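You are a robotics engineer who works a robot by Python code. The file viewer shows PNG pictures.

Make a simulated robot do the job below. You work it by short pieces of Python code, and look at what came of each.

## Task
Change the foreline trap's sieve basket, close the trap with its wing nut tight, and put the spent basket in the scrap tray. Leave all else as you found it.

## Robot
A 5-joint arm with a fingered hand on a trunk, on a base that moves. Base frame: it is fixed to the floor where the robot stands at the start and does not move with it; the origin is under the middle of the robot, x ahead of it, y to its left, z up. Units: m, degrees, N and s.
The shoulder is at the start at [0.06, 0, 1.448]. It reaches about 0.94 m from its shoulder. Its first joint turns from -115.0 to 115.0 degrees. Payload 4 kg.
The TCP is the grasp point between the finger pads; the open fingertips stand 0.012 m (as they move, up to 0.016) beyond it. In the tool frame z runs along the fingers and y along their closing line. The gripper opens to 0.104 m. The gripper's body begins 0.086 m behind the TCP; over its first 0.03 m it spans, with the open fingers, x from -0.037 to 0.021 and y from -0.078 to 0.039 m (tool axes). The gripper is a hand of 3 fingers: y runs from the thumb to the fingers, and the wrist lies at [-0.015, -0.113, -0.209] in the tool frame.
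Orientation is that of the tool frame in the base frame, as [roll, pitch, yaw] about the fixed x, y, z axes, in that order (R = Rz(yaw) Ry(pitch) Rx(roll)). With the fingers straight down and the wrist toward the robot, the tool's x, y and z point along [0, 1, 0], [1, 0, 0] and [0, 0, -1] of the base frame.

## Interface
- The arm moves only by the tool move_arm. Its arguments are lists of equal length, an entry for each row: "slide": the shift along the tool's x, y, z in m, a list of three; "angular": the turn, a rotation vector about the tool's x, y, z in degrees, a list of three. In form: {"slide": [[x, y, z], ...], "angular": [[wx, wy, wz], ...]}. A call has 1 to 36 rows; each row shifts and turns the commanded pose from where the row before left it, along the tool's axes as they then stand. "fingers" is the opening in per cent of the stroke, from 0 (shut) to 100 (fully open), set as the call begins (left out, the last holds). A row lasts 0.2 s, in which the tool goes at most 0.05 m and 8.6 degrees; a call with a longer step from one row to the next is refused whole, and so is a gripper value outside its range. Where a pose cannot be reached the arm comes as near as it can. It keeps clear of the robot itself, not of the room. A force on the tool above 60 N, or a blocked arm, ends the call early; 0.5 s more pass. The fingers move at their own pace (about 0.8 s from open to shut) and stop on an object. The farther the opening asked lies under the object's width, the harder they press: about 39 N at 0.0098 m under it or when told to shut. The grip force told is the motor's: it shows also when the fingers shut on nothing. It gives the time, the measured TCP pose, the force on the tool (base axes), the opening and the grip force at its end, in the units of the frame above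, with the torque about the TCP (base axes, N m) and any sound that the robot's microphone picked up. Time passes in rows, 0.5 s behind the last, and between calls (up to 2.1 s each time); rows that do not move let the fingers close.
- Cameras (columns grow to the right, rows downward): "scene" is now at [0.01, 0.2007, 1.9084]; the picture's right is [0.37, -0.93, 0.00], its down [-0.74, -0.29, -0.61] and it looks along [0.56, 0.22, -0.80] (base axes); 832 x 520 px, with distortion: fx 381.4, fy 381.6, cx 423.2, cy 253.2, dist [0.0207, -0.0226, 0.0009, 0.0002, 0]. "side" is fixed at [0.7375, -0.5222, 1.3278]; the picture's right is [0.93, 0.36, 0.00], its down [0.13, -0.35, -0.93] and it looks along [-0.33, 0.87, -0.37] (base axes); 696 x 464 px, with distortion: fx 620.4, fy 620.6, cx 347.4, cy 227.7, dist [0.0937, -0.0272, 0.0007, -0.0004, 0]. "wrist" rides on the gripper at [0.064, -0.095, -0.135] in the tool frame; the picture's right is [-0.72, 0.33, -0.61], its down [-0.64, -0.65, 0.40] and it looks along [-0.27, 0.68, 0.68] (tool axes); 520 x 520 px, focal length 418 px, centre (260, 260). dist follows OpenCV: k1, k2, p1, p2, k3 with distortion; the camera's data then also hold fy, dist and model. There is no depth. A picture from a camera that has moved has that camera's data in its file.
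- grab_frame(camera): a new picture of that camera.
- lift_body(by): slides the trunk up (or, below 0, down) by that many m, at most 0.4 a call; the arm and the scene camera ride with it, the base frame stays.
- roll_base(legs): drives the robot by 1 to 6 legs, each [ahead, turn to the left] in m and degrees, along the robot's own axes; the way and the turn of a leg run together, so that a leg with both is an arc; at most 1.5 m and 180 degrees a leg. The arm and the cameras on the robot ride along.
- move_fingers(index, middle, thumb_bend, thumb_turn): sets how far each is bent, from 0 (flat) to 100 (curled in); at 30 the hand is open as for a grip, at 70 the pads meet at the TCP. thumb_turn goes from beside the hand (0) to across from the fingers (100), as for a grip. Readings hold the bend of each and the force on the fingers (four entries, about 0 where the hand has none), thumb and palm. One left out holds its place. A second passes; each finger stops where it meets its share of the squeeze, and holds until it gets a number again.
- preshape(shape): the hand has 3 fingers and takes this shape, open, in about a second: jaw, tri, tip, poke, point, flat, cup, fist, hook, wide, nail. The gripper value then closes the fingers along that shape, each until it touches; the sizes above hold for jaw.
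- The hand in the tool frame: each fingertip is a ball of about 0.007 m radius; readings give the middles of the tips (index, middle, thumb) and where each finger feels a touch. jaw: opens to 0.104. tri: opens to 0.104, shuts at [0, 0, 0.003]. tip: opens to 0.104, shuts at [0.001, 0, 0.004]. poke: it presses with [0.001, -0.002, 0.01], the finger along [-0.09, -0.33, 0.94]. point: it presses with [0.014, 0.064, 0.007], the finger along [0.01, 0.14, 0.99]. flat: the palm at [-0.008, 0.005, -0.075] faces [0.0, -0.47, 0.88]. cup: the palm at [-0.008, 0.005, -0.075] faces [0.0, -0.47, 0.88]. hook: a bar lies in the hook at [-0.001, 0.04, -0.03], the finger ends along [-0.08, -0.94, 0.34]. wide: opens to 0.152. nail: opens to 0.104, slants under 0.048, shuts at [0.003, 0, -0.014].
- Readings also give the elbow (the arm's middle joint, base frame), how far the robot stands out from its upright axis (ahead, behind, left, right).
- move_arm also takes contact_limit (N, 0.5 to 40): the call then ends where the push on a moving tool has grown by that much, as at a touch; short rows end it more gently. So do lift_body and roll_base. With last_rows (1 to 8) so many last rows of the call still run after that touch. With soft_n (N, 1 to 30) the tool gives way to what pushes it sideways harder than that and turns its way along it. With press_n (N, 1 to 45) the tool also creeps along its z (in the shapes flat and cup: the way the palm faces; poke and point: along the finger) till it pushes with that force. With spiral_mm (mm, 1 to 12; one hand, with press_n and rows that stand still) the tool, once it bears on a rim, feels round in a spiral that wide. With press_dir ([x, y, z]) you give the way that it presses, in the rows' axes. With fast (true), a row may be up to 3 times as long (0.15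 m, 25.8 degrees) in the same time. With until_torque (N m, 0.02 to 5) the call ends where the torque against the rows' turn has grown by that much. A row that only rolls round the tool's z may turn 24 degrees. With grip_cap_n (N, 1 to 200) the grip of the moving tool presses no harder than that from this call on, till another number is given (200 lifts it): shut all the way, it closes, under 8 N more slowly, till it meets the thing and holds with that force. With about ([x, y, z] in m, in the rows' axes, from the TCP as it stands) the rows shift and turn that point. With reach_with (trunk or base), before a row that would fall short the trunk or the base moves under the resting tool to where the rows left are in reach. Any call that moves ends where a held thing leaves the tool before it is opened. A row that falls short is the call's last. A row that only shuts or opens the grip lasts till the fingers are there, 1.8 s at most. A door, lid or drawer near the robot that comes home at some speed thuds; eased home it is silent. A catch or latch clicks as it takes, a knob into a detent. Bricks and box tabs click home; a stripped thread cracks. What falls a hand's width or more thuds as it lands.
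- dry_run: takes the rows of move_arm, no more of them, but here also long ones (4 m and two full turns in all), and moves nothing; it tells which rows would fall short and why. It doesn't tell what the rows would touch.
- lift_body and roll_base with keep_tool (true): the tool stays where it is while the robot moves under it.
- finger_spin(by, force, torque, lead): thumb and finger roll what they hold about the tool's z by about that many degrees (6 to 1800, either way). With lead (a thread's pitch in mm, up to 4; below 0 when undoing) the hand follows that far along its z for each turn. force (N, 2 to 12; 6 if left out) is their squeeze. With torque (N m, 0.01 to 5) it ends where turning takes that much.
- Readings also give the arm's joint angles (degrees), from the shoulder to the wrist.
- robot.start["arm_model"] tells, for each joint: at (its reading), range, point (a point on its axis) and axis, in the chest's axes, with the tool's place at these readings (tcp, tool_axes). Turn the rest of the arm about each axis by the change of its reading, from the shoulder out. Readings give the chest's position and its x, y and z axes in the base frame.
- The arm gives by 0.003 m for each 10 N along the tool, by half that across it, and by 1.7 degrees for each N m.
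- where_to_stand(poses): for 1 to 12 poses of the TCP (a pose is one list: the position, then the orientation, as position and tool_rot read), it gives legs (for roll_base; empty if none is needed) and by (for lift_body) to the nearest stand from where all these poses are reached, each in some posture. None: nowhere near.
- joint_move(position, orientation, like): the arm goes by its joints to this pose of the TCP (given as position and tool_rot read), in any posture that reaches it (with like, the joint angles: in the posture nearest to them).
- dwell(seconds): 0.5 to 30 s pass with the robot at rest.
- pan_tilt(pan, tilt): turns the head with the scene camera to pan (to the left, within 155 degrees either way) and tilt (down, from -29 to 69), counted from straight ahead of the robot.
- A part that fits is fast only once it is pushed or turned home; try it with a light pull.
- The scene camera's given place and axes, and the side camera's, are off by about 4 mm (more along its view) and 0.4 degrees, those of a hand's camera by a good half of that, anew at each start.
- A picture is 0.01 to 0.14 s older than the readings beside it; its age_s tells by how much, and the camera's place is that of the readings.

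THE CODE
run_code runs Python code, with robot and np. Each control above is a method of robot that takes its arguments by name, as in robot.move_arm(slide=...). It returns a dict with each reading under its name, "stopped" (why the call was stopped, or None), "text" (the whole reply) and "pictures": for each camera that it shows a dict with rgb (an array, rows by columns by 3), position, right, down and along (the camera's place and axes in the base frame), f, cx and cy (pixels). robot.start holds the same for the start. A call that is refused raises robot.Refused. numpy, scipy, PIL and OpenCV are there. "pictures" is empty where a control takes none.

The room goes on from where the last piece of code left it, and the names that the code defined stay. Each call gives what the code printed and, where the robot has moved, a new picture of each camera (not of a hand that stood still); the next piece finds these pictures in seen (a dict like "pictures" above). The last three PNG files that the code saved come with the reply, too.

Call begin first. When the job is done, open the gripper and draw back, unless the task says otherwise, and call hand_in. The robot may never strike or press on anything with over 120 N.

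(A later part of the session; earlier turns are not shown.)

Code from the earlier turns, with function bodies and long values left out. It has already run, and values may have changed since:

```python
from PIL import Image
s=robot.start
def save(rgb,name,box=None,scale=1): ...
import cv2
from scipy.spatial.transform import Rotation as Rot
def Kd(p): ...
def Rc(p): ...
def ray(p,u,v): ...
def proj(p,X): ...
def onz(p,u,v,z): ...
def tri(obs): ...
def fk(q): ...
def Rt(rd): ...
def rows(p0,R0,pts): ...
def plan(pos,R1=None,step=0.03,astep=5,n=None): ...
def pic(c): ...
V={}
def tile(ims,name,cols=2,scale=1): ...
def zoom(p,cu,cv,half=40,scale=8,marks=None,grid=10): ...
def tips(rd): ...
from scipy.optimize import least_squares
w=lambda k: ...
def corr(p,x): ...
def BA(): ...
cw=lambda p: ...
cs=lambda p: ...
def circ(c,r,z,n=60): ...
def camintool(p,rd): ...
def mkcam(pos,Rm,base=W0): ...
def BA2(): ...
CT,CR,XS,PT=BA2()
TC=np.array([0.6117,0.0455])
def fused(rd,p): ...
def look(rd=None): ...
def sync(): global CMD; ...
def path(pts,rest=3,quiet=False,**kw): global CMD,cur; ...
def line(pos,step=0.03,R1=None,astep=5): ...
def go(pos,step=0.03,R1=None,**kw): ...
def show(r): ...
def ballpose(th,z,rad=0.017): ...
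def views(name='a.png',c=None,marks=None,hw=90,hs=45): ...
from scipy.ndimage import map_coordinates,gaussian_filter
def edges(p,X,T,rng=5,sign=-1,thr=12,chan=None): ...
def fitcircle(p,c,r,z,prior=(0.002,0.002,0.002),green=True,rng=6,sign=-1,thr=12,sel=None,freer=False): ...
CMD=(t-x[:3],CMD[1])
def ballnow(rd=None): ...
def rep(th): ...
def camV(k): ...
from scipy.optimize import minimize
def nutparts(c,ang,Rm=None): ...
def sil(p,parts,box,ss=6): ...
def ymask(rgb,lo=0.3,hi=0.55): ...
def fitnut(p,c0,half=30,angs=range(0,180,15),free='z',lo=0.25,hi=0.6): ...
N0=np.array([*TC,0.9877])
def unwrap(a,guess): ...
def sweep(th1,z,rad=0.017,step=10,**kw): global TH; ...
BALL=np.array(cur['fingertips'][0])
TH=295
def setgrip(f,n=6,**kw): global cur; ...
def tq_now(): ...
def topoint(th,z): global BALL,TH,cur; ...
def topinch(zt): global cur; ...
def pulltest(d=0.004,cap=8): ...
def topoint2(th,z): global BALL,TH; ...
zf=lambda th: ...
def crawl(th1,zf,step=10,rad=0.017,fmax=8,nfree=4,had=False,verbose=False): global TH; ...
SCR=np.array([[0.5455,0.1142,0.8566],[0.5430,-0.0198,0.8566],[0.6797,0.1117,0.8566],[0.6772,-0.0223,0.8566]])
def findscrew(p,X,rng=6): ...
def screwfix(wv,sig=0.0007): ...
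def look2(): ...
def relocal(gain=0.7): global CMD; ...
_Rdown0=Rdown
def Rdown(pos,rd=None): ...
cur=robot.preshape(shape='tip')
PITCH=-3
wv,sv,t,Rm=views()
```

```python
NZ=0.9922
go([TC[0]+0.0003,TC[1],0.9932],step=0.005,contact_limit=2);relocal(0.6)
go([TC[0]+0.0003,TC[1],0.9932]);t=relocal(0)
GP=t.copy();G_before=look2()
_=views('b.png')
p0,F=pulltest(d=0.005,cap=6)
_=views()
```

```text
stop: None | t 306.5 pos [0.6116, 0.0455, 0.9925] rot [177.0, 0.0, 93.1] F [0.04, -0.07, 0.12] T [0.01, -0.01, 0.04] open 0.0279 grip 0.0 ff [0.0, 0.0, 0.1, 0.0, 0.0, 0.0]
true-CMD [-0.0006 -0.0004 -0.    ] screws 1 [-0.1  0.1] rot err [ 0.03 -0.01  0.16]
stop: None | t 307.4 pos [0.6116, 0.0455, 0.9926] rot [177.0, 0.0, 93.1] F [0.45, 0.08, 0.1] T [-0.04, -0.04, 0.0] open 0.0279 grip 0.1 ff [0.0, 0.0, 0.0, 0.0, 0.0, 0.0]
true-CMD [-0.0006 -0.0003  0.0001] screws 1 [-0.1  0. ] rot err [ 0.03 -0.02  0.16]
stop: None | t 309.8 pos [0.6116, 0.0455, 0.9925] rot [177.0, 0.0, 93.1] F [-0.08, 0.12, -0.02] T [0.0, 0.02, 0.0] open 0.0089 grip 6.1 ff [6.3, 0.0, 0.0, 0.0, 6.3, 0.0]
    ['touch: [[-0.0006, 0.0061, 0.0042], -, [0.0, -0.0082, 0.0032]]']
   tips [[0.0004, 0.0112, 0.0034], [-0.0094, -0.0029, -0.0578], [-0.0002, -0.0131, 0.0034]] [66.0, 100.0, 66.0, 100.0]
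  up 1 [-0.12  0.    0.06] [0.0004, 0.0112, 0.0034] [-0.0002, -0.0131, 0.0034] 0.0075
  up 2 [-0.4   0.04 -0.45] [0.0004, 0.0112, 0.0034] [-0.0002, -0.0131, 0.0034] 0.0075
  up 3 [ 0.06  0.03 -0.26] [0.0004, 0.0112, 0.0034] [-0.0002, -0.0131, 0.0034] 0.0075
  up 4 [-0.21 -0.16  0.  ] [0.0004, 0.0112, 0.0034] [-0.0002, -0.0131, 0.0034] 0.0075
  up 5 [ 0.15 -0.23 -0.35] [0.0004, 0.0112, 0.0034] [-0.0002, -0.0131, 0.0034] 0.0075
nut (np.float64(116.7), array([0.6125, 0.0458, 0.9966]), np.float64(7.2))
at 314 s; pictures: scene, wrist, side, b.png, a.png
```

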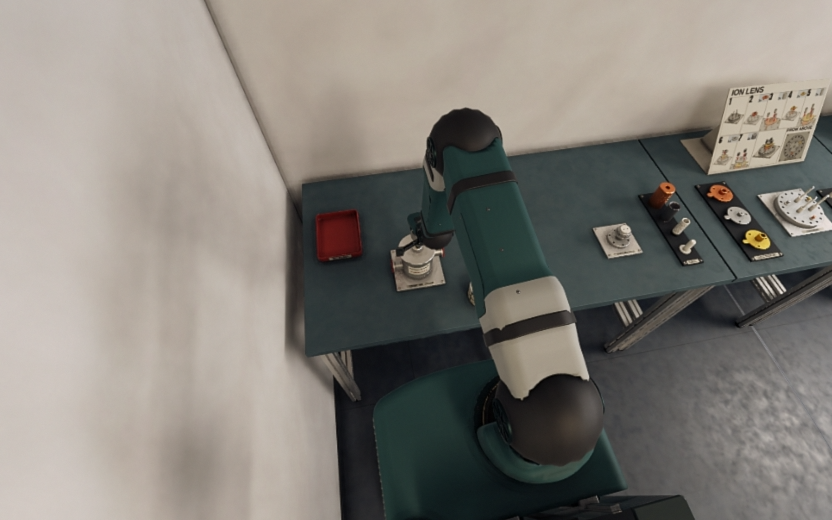

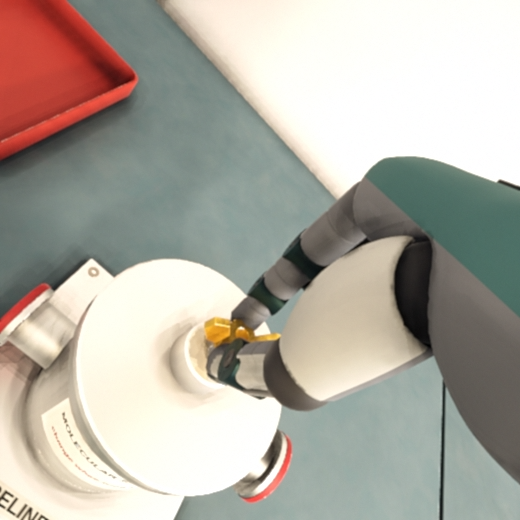

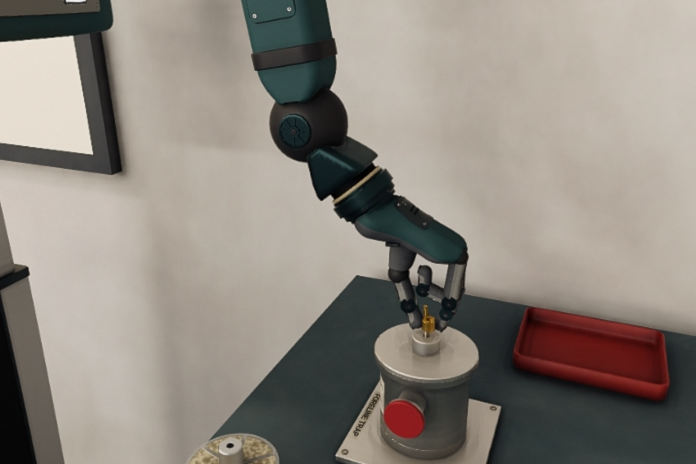

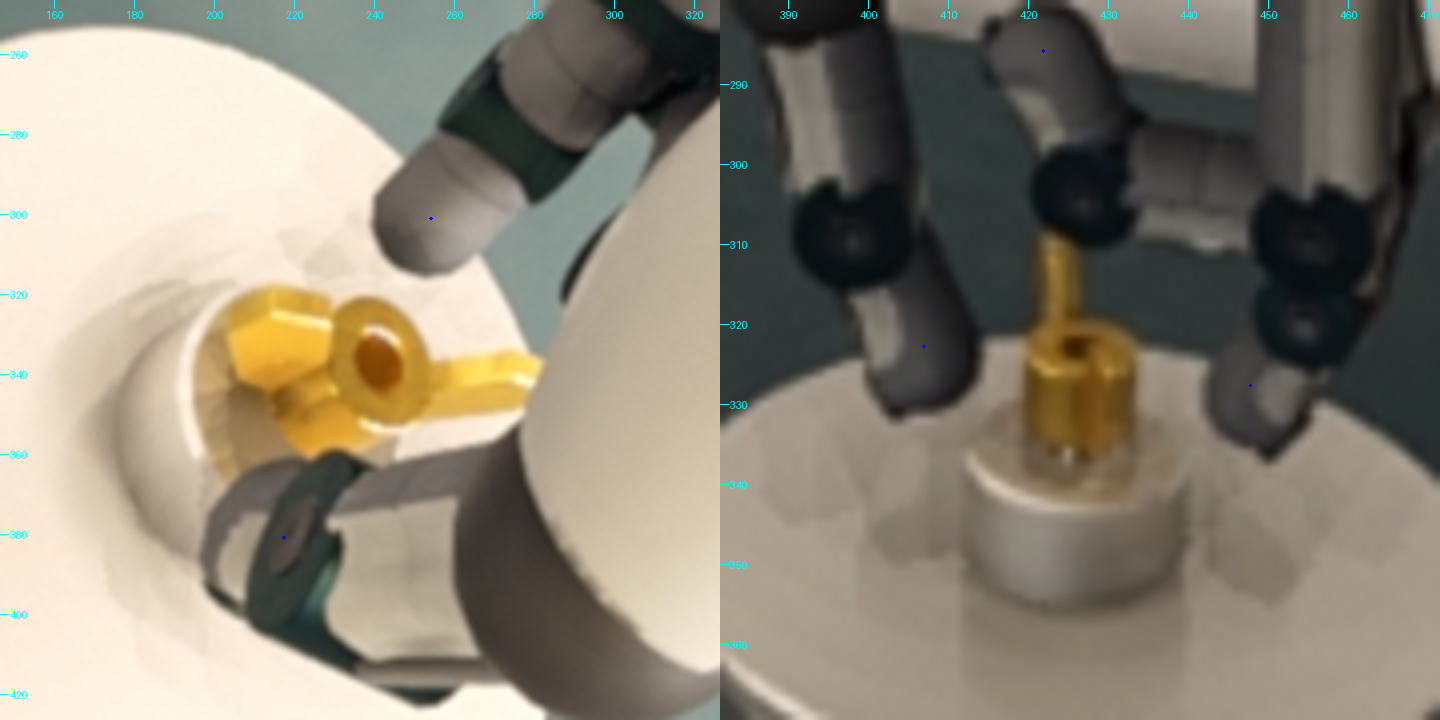

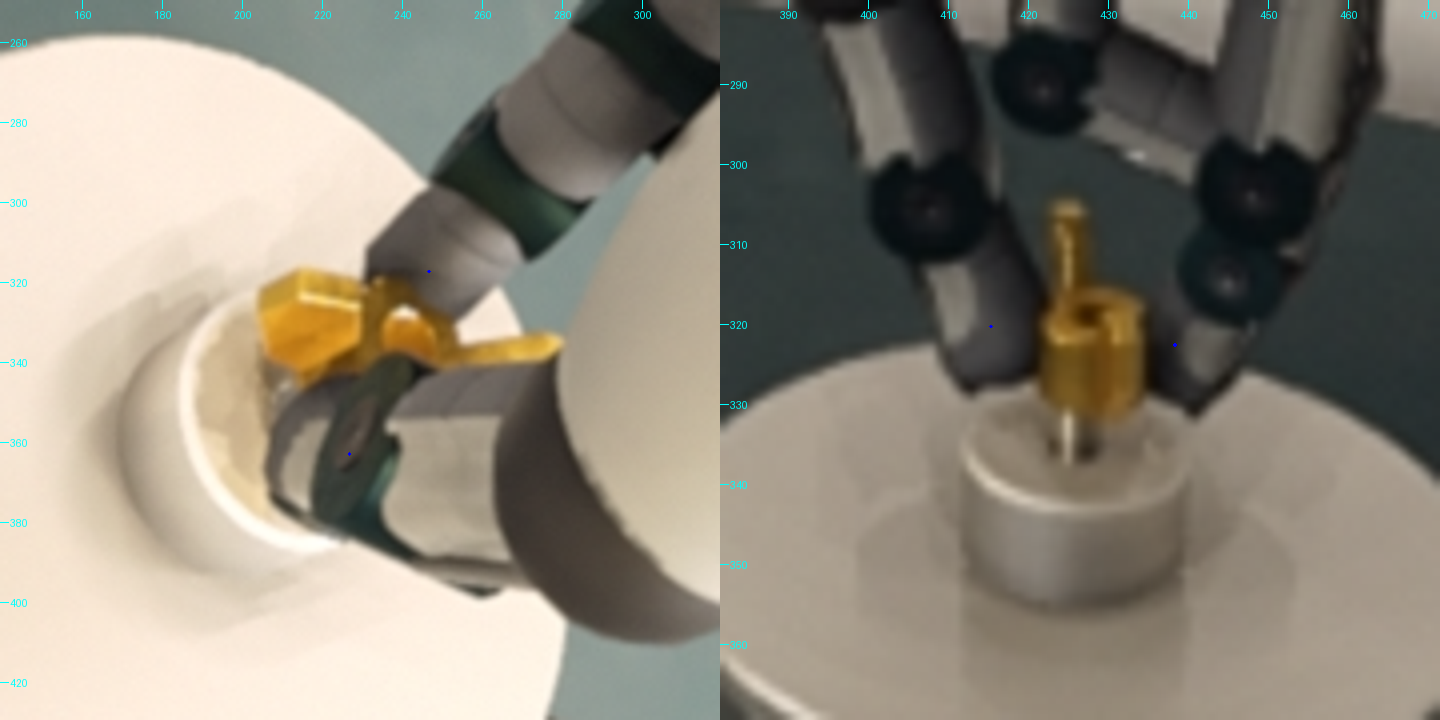

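```python
go([TC[0],TC[1],1.03],step=0.006)
ST=look2()
NP=np.array([0.50,0.175])
go([*NP,1.03],step=0.015)
go([*NP,0.885],step=0.015)
wv,sv,t,Rm=views('a.png',c=np.array([*NP,0.88]));print(t,fitnut(sv,t+[0,0,-0.001],free='rz'))
tile([zoom(ST[0],*proj(ST[0],[*TC,0.98])[0],half=45,marks=proj(ST[0],np.vstack([circ(TC,0.003,0.984,12)]))),zoom(ST[1],*proj(ST[1],[*TC,0.995])[0],half=45,marks=proj(ST[1],circ(TC,0.003,0.984,12)))],'b.png')
```

```text
stop: None | t 316.2 pos [0.6135, 0.0442, 1.0289] rot [177.0, 0.0, 93.1] F [0.15, 0.11, -0.18] T [-0.01, 0.0, -0.02] open 0.0075 grip 6.1 ff [6.1, 0.0, 0.1, 0.0, 6.3, 0.0]
    ['touch: [[-0.0006, 0.0059, 0.0038], -, [0.0005, -0.0077, 0.0034]]']
stop: stopped in row 11: the held thing left the tool; the commanded pose is now the measured one | t 318.8 pos [0.5292, 0.1451, 1.0301] rot [177.1, 0.0, 105.4] F [0.0, 0.3, 0.3] T [0.02, 0.01, -0.01] open 0.0003 grip 5.0 ff [0.0, 0.1, 0.1, 0.0, 0.1, 0.0]
    ['heard: thud', 'stopped in row 11: the held thing left the tool; the commanded pose is now the measured one']
stop: None | t 322.3 pos [0.4993, 0.1744, 0.8855] rot [176.9, -0.1, 109.8] F [0.54, 0.47, 0.06] T [-0.01, -0.01, -0.01] open 0.0003 grip 5.9 ff [0.0, 0.0, 0.1, 0.1, 0.0, 0.0]
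[0.499  0.175  0.8859] (np.float64(108.9), array([0.4995, 0.1752, 0.8845]), np.float64(122.3))
at 323 s; pictures: scene, wrist, side, a.png, b.png
```

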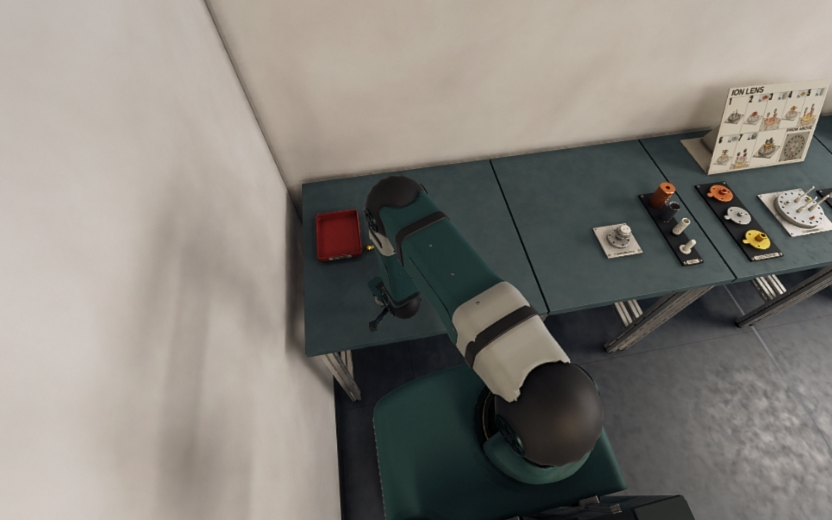

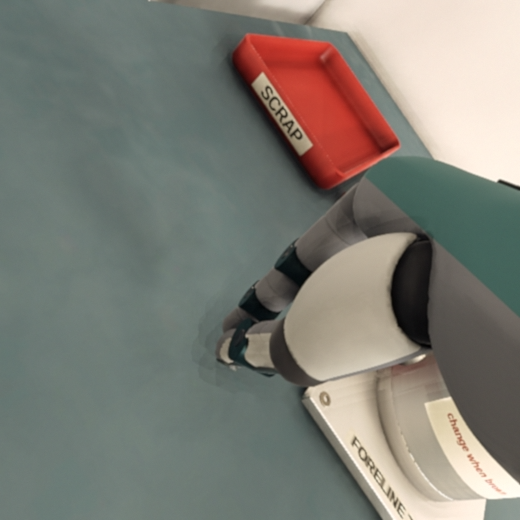

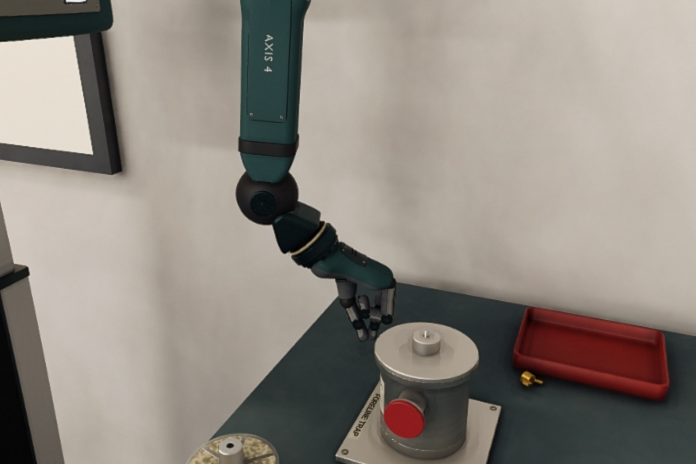

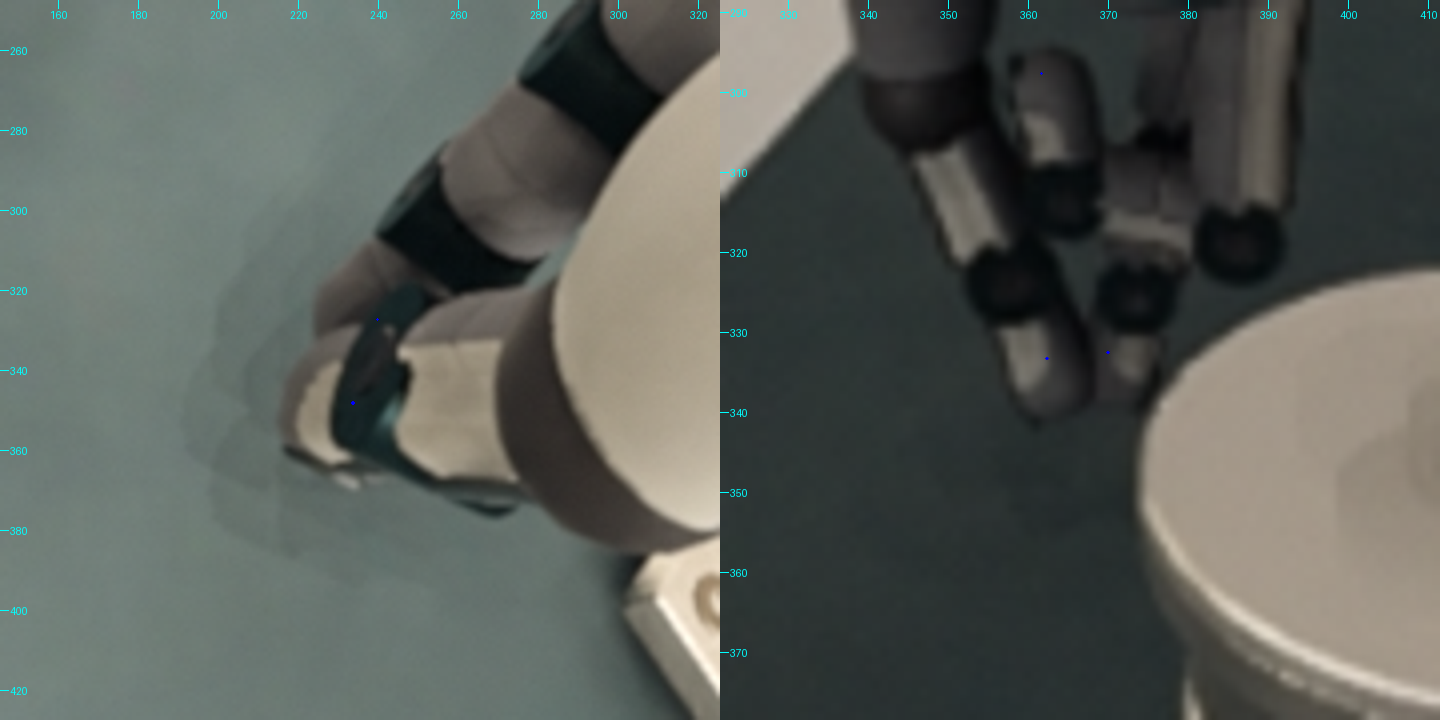

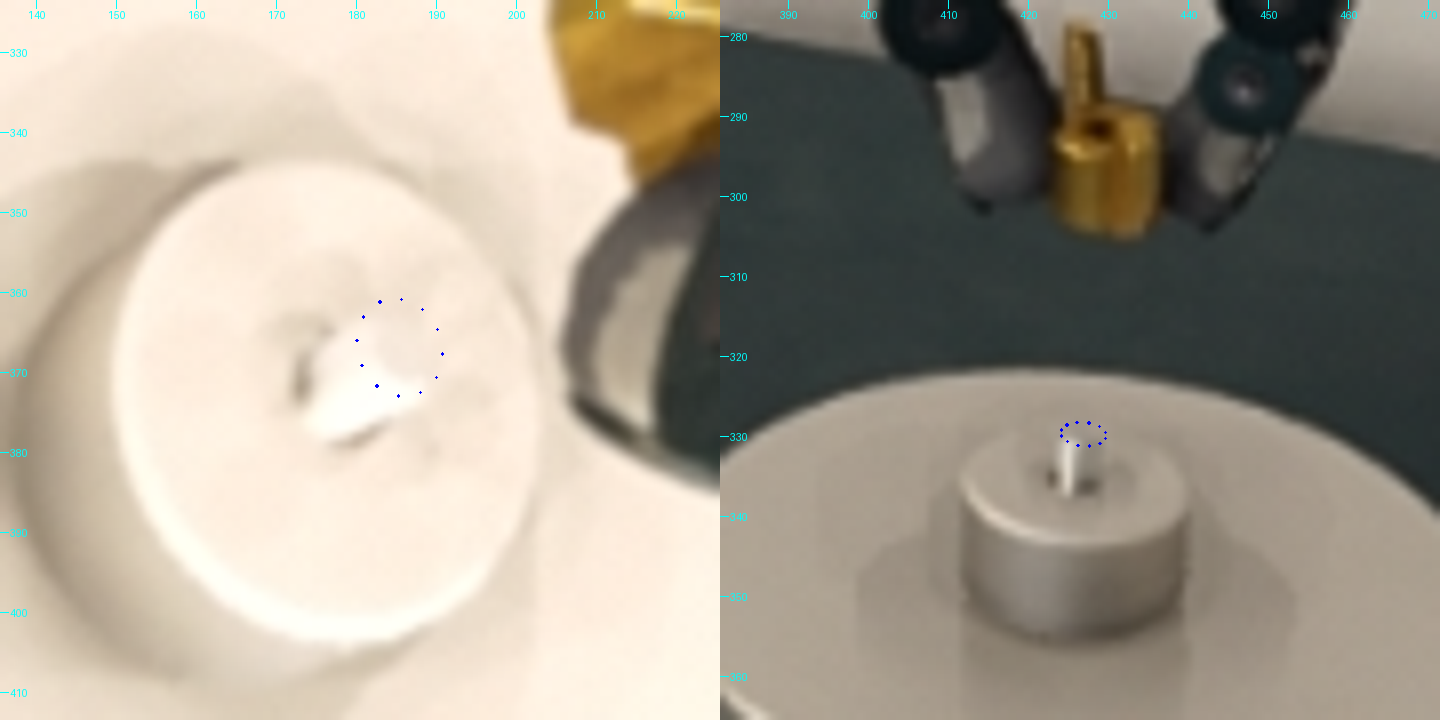

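```python
sv=corr(pic('side'),XS);NL=onz(sv,530,380,0.857);print(NL)
go([*NP,1.0],step=0.02)
PITCH=0
cur=robot.preshape(shape='point');cur=robot.dwell(seconds=1.5)
VN=[]
for pos in ([0.56,0.18,1.02],[0.66,0.17,1.02]):
    go(pos);VN.append(look2());print(VN[-1][4:])
ims=[zoom(v[0],*proj(v[0],NL)[0],half=45) for v in VN]+[zoom(VN[0][1],530,380,half=30,scale=12),zoom(pic('scene'),369,247,half=20,scale=18)]
tile(ims,'a.png')
```

```text
[0.7153 0.1829 0.857 ]
stop: None | t 325.0 pos [0.4989, 0.1743, 0.9992] rot [176.9, -0.1, 109.8] F [-0.21, -0.19, 0.27] T [-0.02, 0.04, 0.0] open 0.0003 grip 6.4 ff [0.0, 0.0, 0.1, 0.0, 0.0, 0.1]
stop: None | t 330.1 pos [0.5598, 0.1792, 1.0184] rot [-179.9, -0.2, 108.0] F [0.25, -0.19, -0.11] T [0.03, 0.01, 0.01] open 0.0959 grip 0.2 ff [0.0, 0.1, 0.0, 0.0, 0.0, 0.0]
(2, array([-0.5, -0.2,  0.4,  0. ]))
stop: None | t 331.6 pos [0.6596, 0.1683, 1.0187] rot [179.8, 0.1, 104.4] F [0.27, 0.16, -0.43] T [-0.03, -0.01, 0.02] open 0.0959 grip 0.0 ff [0.0, 0.1, 0.0, 0.0, 0.1, 0.0]
(1, array([-0.3, -0.2]))
at 332 s; pictures: scene, wrist, side, a.png
```

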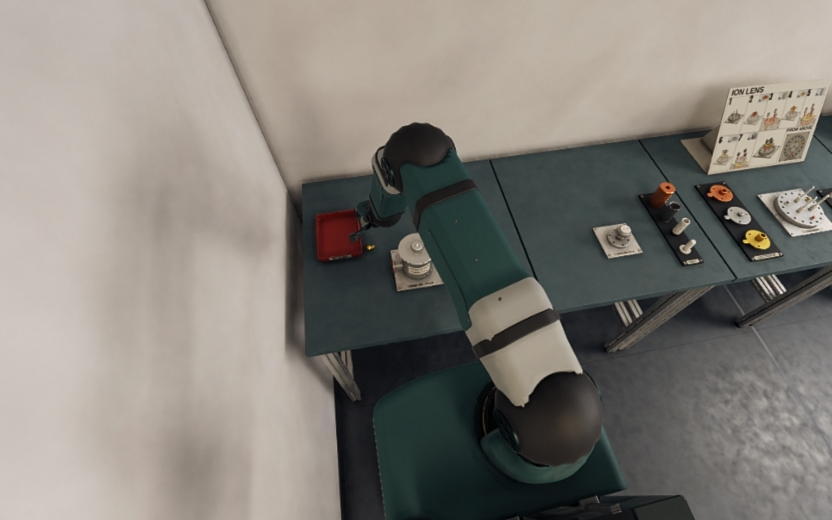

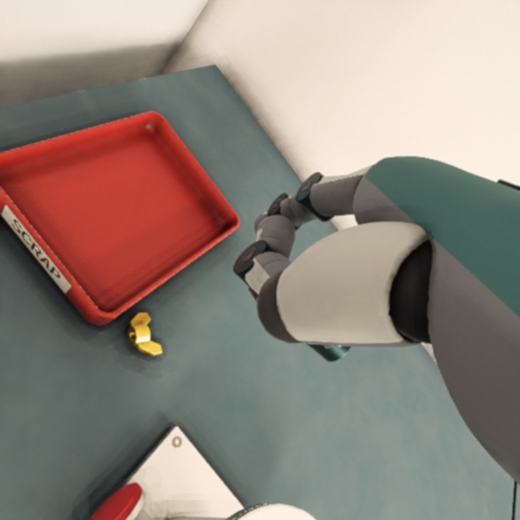

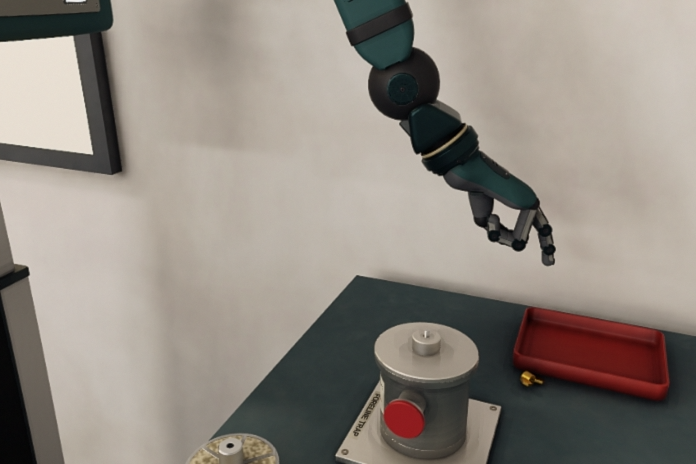

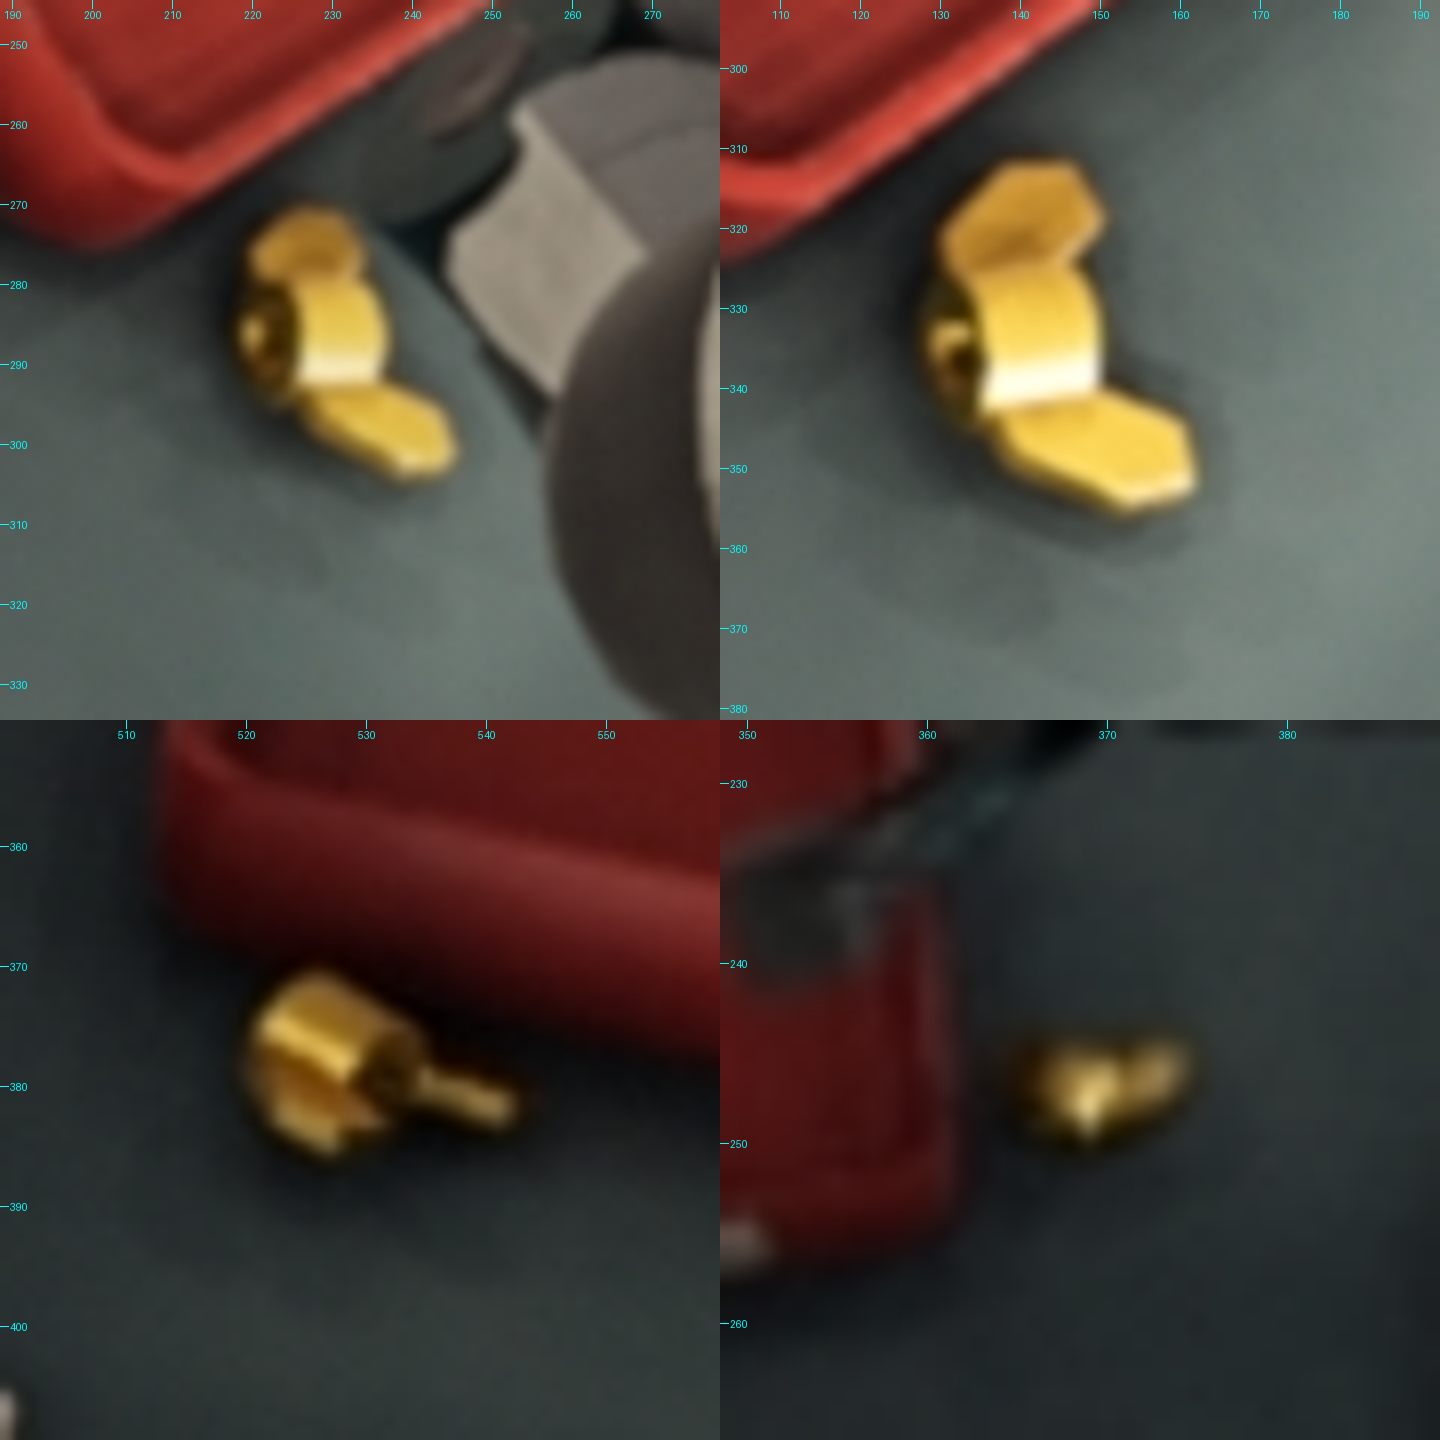

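```python
def cutmask(p,c0,half,lo,hi):
    u,v=np.round(proj(p,c0)[0]).astype(int);box=(u-half,v-half,u+half,v+half)
    a=np.array(Image.fromarray(np.asarray(p['rgb'])).crop(box)).astype(float)
    Y=np.clip((a[...,1]-a[...,2]-lo)/(hi-lo),0,1)*(a[...,0]>a[...,1]-3)
    return box,Y
def fit6(cams,c0,R0,half=35,iters=2,prior=None):
    D=[(p,)+cutmask(p,c0,half,*((8,22) if p['rgb'].shape[1]==696 else (12,35))) for p in cams]
    def f(x):
        Rm=Rot.from_rotvec(x[3:]/10).as_matrix()@R0;parts=nutparts(c0+x[:3]/1000,0,Rm)
        return np.concatenate([(gaussian_filter(sil(p,parts,box)-Y,sg)).ravel() for p,box,Y in D])
    x=np.zeros(6)
    for sg in (3,1.5,0.7):
        for it in range(8):
            r0=f(x);J=np.array([(f(x+d)-f(x-d))/0.6 for d in np.eye(6)*0.3]).T
            dx=-np.linalg.solve(J.T@J+0.3*np.eye(6),J.T@r0);x=x+np.clip(dx,-2,2)
            if np.abs(dx).max()<0.03: break
    return c0+x[:3]/1000,Rot.from_rotvec(x[3:]/10).as_matrix()@R0,np.sum(f(x)**2)
def lying(az,el=-15):
    n=np.array([np.cos(np.radians(az))*np.cos(np.radians(el)),np.sin(np.radians(az))*np.cos(np.radians(el)),np.sin(np.radians(el))])
    w_=np.array([-np.sin(np.radians(az)),np.cos(np.radians(az)),0]);return np.array([w_,np.cross(n,w_),n]).T
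def outline(p,c,Rm):
    out=[]
    for q in nutparts(c,0,Rm):
        h=cv2.convexHull(proj(p,q).astype(np.float32))[:,0]
        for a,b in zip(h,np.roll(h,1,0)):
            k=max(1,int(np.linalg.norm(b-a)));out+=[a+(b-a)*i/k for i in range(k)]
    return np.array(out)
def desc(c,Rm):
    n=Rm[:,2];P=np.vstack(nutparts(c,0,Rm))
    print('top',c,'axis az',round(np.degrees(np.arctan2(n[1],n[0])),1),'el',round(np.degrees(np.arcsin(n[2])),1),'wing az',round(np.degrees(np.arctan2(Rm[1,0],Rm[0,0])),1),'wing el',round(np.degrees(np.arcsin(Rm[2,0])),1),'lowest',[round(q[:,2].min(),4) for q in nutparts(c,0,Rm)])
def showfit(cams,c,Rm,name='a.png',half=36):
    tile([zoom(p,*proj(p,c)[0],half=half,scale=7,marks=outline(p,c,Rm)) for p in cams],name,3)
cams=[VN[0][0],VN[1][0],VN[0][1]]
NC,NR,e=fit6(cams,NL+[0.002,0,0],lying(-15));print(e);desc(NC,NR);showfit(cams,NC,NR)
# tray corners
w1=VN[1][0]
print([onz(w1,u,v,0.875) for u,v in [(104,316),(240,220),(156,112)]],tri([(w1,238,220),(VN[0][1],668,383)]),tri([(w1,104,314),(VN[0][1],514,351)]),tri([(w1,156,112),(VN[0][1],664,333)]))
```

```text
132.00997318691608
top [0.7167 0.1859 0.8554] axis az -28.5 el 0.6 wing az 61.4 wing el -15.2 lowest [np.float64(0.8479), np.float64(0.8487), np.float64(0.8553)]
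[array([0.69  , 0.2156, 0.875 ]), array([0.8641, 0.2113, 0.875 ]), array([0.8645, 0.3437, 0.875 ])] (array([0.867 , 0.2131, 0.8724]), [0.0017, 0.0017]) (array([0.6911, 0.2166, 0.8735]), [0.0006, 0.0006]) (array([0.8747, 0.3482, 0.8668]), [0.0007, 0.0007])
at 332 s; pictures: a.png
```

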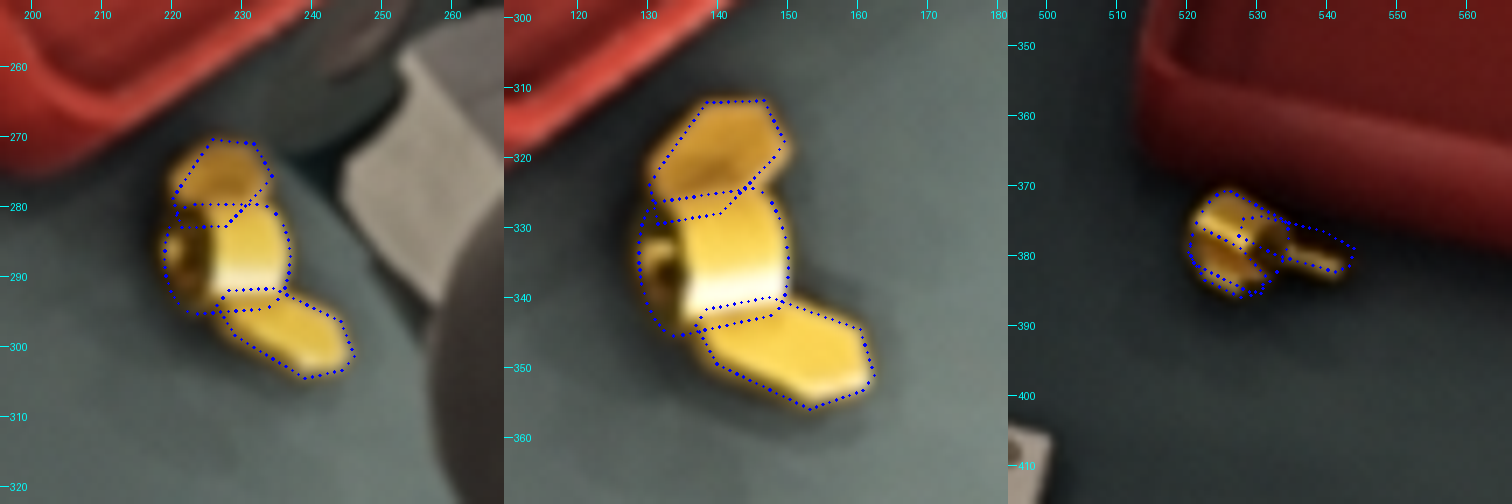

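```python
cur=robot.preshape(shape='jaw');cur=robot.dwell(seconds=1)
cur=robot.move_fingers(index=100,middle=100,thumb_bend=35);cur=robot.dwell(seconds=2.5);show(cur);print(cur['fingertips'],cur['bend'])
THB=np.array(cur['fingertips'][2])
def toolfor(b,off):
    b=np.array(b,float);p=b.copy()
    for _ in range(4): p=b-Rdown(p)@off
    return p
n=NR[:,2].copy();n[2]=0;n/=np.linalg.norm(n)
PV=NC-0.0105*n;PV[2]=0.848;print('pivot',PV)
B0=PV+0.003*n+[0,0,0.0214]
go(toolfor([B0[0],B0[1],0.99],THB),step=0.02)
go(toolfor(B0+[0,0,0.015],THB),step=0.015)
wv,sv,t,Rm=views(c=B0,hw=60,hs=45)
```

```text
stop: None | t 337.4 pos [0.6598, 0.1683, 1.0185] rot [179.8, 0.1, 104.4] F [0.03, 0.1, 0.12] T [0.02, 0.01, 0.0] open 0.0497 grip 0.1 ff [0.0, 0.0, 0.1, 0.0, 0.0, 0.0]
[[0.0076, 0.0111, 0.006], [-0.0112, 0.0065, -0.0043], [0.0027, -0.053, 0.0033]] [62.0, 72.0, 34.0, 97.0]
pivot [0.7075 0.1909 0.848 ]
stop: None | t 339.7 pos [0.7617, 0.2006, 0.9913] rot [180.0, 0.0, 104.5] F [0.23, 0.13, 0.21] T [0.01, -0.02, 0.02] open 0.0481 grip 0.1 ff [0.1, 0.0, 0.0, 0.1, 0.0, 0.0]
stop: None | t 341.6 pos [0.7598, 0.1983, 0.9066] rot [180.0, 0.0, 104.5] F [-0.4, 0.4, -0.4] T [-0.03, -0.01, 0.05] open 0.0483 grip 0.1 ff [0.1, 0.1, 0.1, 0.0, 0.0, 0.0]
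    ['out of reach, approached as far as the arm can: row 7 (row 7: the arm is stretched; short by 0.007 m and 0.0 degrees)']
at 342 s; pictures: scene, wrist, side, a.png
```

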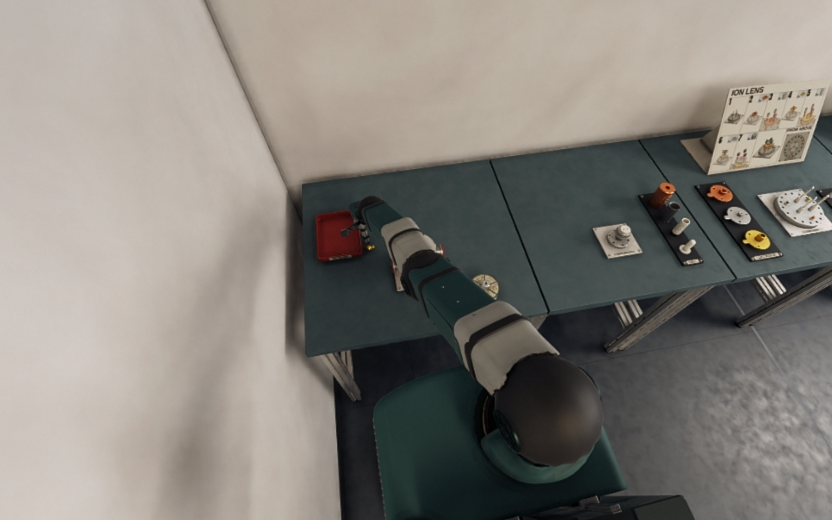

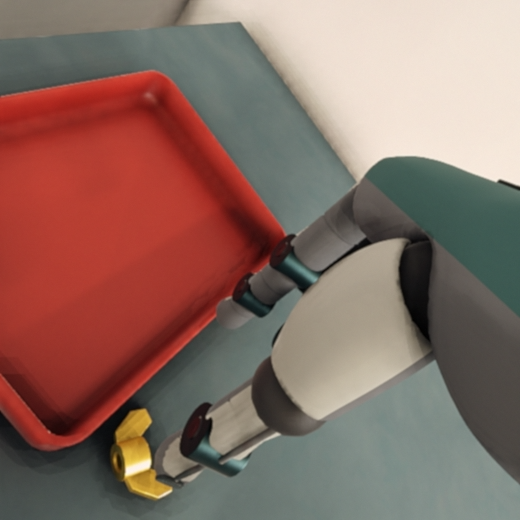

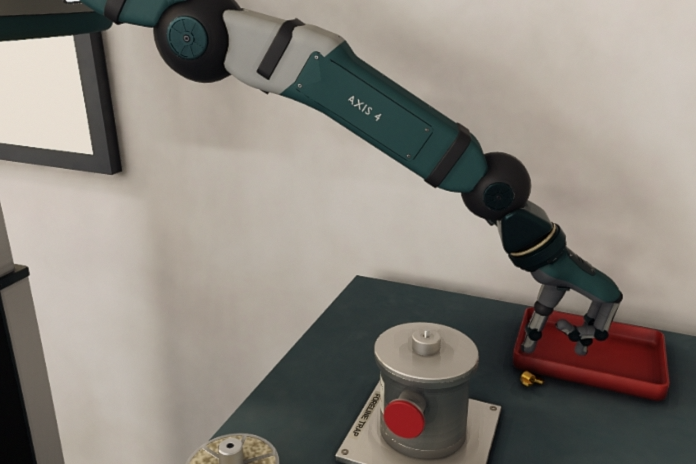

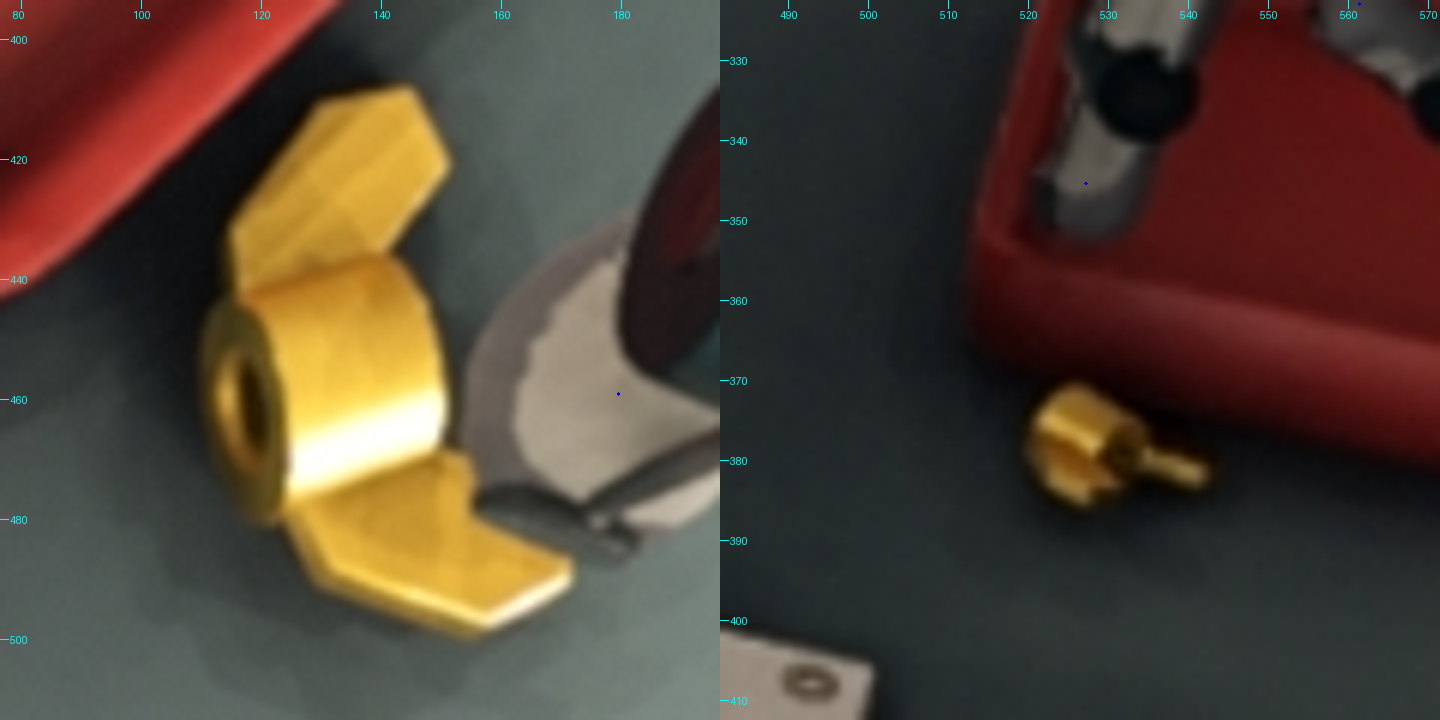

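```python
go([0.74,0.195,1.0],step=0.015)
cur=robot.lift_body(by=-0.12,keep_tool=True);show(cur);print(cur['joint angles'],cur['chest position'],cur['elbow'])
sync()
cur=robot.preshape(shape='point');cur=robot.dwell(seconds=1.5);print(cur['fingertips'],cur['bend'])
cur=robot.move_fingers(thumb_bend=35,thumb_turn=97);cur=robot.dwell(seconds=1.5);print(cur['fingertips'],cur['bend'])
cur=robot.move_fingers(index=100);cur=robot.dwell(seconds=2.5);show(cur);print(cur['fingertips'],cur['bend'])
```

```text
stop: None | t 344.2 pos [0.7395, 0.1954, 0.9982] rot [180.0, 0.0, 104.5] F [-0.47, 0.06, 0.09] T [-0.02, 0.01, 0.03] open 0.0483 grip 0.1 ff [0.1, 0.0, 0.0, 0.0, 0.0, 0.1]
stop: None | t 346.4 pos [0.7417, 0.1962, 1.0024] rot [180.0, 0.0, 104.5] F [-0.4, -1.8, 0.7] T [0.05, -0.03, 0.01] open 0.0483 grip 0.0 ff [0.0, 0.0, 0.0, 0.0, 0.0, 0.1]
    ['out of reach, approached as far as the arm can: row 1']
[-14.7, 79.8, 0.0, 60.8, 0.0, 2.3, 0.3] [0.0003, 0.0004, 1.4379] [0.3908, 0.0852, 1.4624]
[[0.0139, 0.0592, 0.003], [-0.0111, -0.0072, -0.0582], [0.0178, 0.0306, -0.0269]] [29.0, 100.0, 99.0, 87.0]
[[0.0139, 0.0592, 0.003], [-0.0111, -0.0072, -0.0582], [0.008, -0.026, 0.0056]] [29.0, 100.0, 65.0, 97.0]
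stop: None | t 356.0 pos [0.7416, 0.1962, 1.0026] rot [179.9, -0.1, 104.5] F [-0.12, -0.04, 0.04] T [-0.01, -0.02, 0.05] open 0.0421 grip 0.0 ff [0.0, 0.1, 0.1, 0.0, 0.1, 0.0]
[[0.0075, 0.0034, 0.0031], [-0.0111, -0.0072, -0.0582], [0.005, -0.0539, 0.003]] [71.0, 100.0, 35.0, 96.0]
at 356 s; pictures: scene, wrist, side
```

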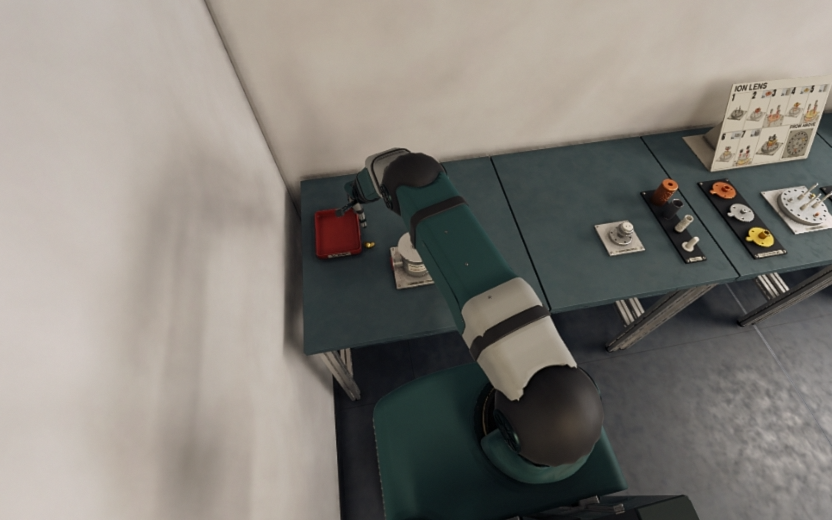

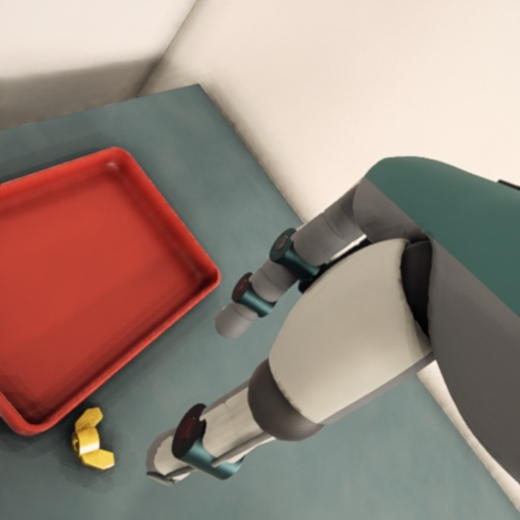

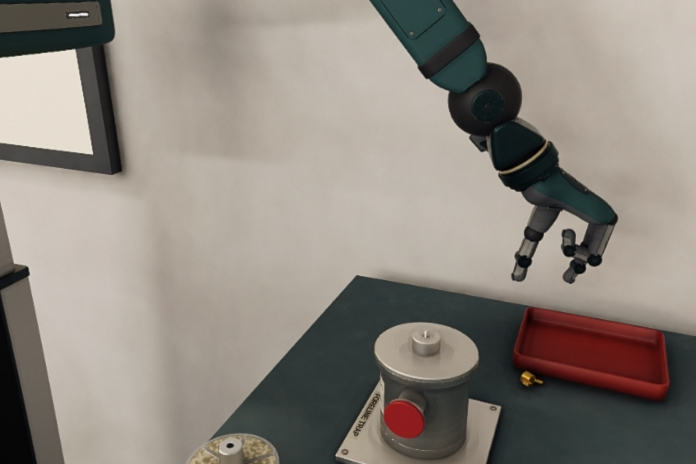

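```python
cur=robot.move_fingers(index=100);cur=robot.move_fingers(index=100);print(cur['fingertips'],cur['bend'])
go([0.74,0.195,1.12],step=0.025)
cur=robot.lift_body(by=-0.11);cur=robot.dwell(seconds=1);show(cur);print(cur['joint angles'],cur['chest position'],cur['elbow'])
sync();THB=np.array(cur['fingertips'][2]);print(cur['fingertips'])
go(toolfor([B0[0],B0[1],0.99],THB),step=0.02)
go(toolfor(B0+[0,0,0.03],THB),step=0.015);print(cur['joint angles'],cur['chest position'])
wv,sv,t,Rm=views(c=B0,hw=60,hs=45)
```

```text
[[0.0046, -0.0081, -0.0057], [-0.0111, -0.0072, -0.0582], [0.005, -0.0539, 0.003]] [76.0, 100.0, 35.0, 96.0]
stop: None | t 360.7 pos [0.7388, 0.1953, 1.1182] rot [180.0, -0.1, 104.5] F [0.05, 0.06, 0.2] T [-0.02, 0.02, 0.0] open 0.0285 grip 0.1 ff [0.0, 0.0, 0.1, 0.0, 0.1, 0.0]
stop: None | t 363.6 pos [0.7394, 0.1941, 1.0103] rot [179.9, -0.1, 104.6] F [-0.03, -0.17, 0.03] T [0.01, 0.01, 0.0] open 0.0299 grip 0.1 ff [0.0, 0.0, 0.0, 0.0, 0.1, 0.1]
[-14.8, 62.7, 0.0, 73.2, 0.0, 7.1, 0.3] [-0.0002, 0.0002, 1.3242] [0.3678, 0.081, 1.445]
[[0.0037, -0.0169, -0.0214], [-0.0111, -0.0072, -0.0582], [0.007, -0.0537, 0.0028]]
stop: None | t 365.1 pos [0.7652, 0.1952, 0.992] rot [-179.9, 0.1, 104.4] F [-0.01, 0.0, 0.4] T [0.01, 0.03, -0.01] open 0.0328 grip 0.1 ff [0.0, 0.0, 0.0, 0.0, 0.0, 0.0]
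stop: None | t 367.6 pos [0.7643, 0.1955, 0.9024] rot [-179.9, 0.1, 104.4] F [0.08, -0.25, 0.05] T [-0.03, -0.02, 0.0] open 0.038 grip 0.1 ff [0.1, 0.1, 0.1, 0.1, 0.0, 0.0]
[-14.4, 81.6, 0.0, 53.7, 0.0, 7.8, -0.1] [-0.0002, 0.0002, 1.3242]
at 368 s; pictures: scene, wrist, side, a.png
```

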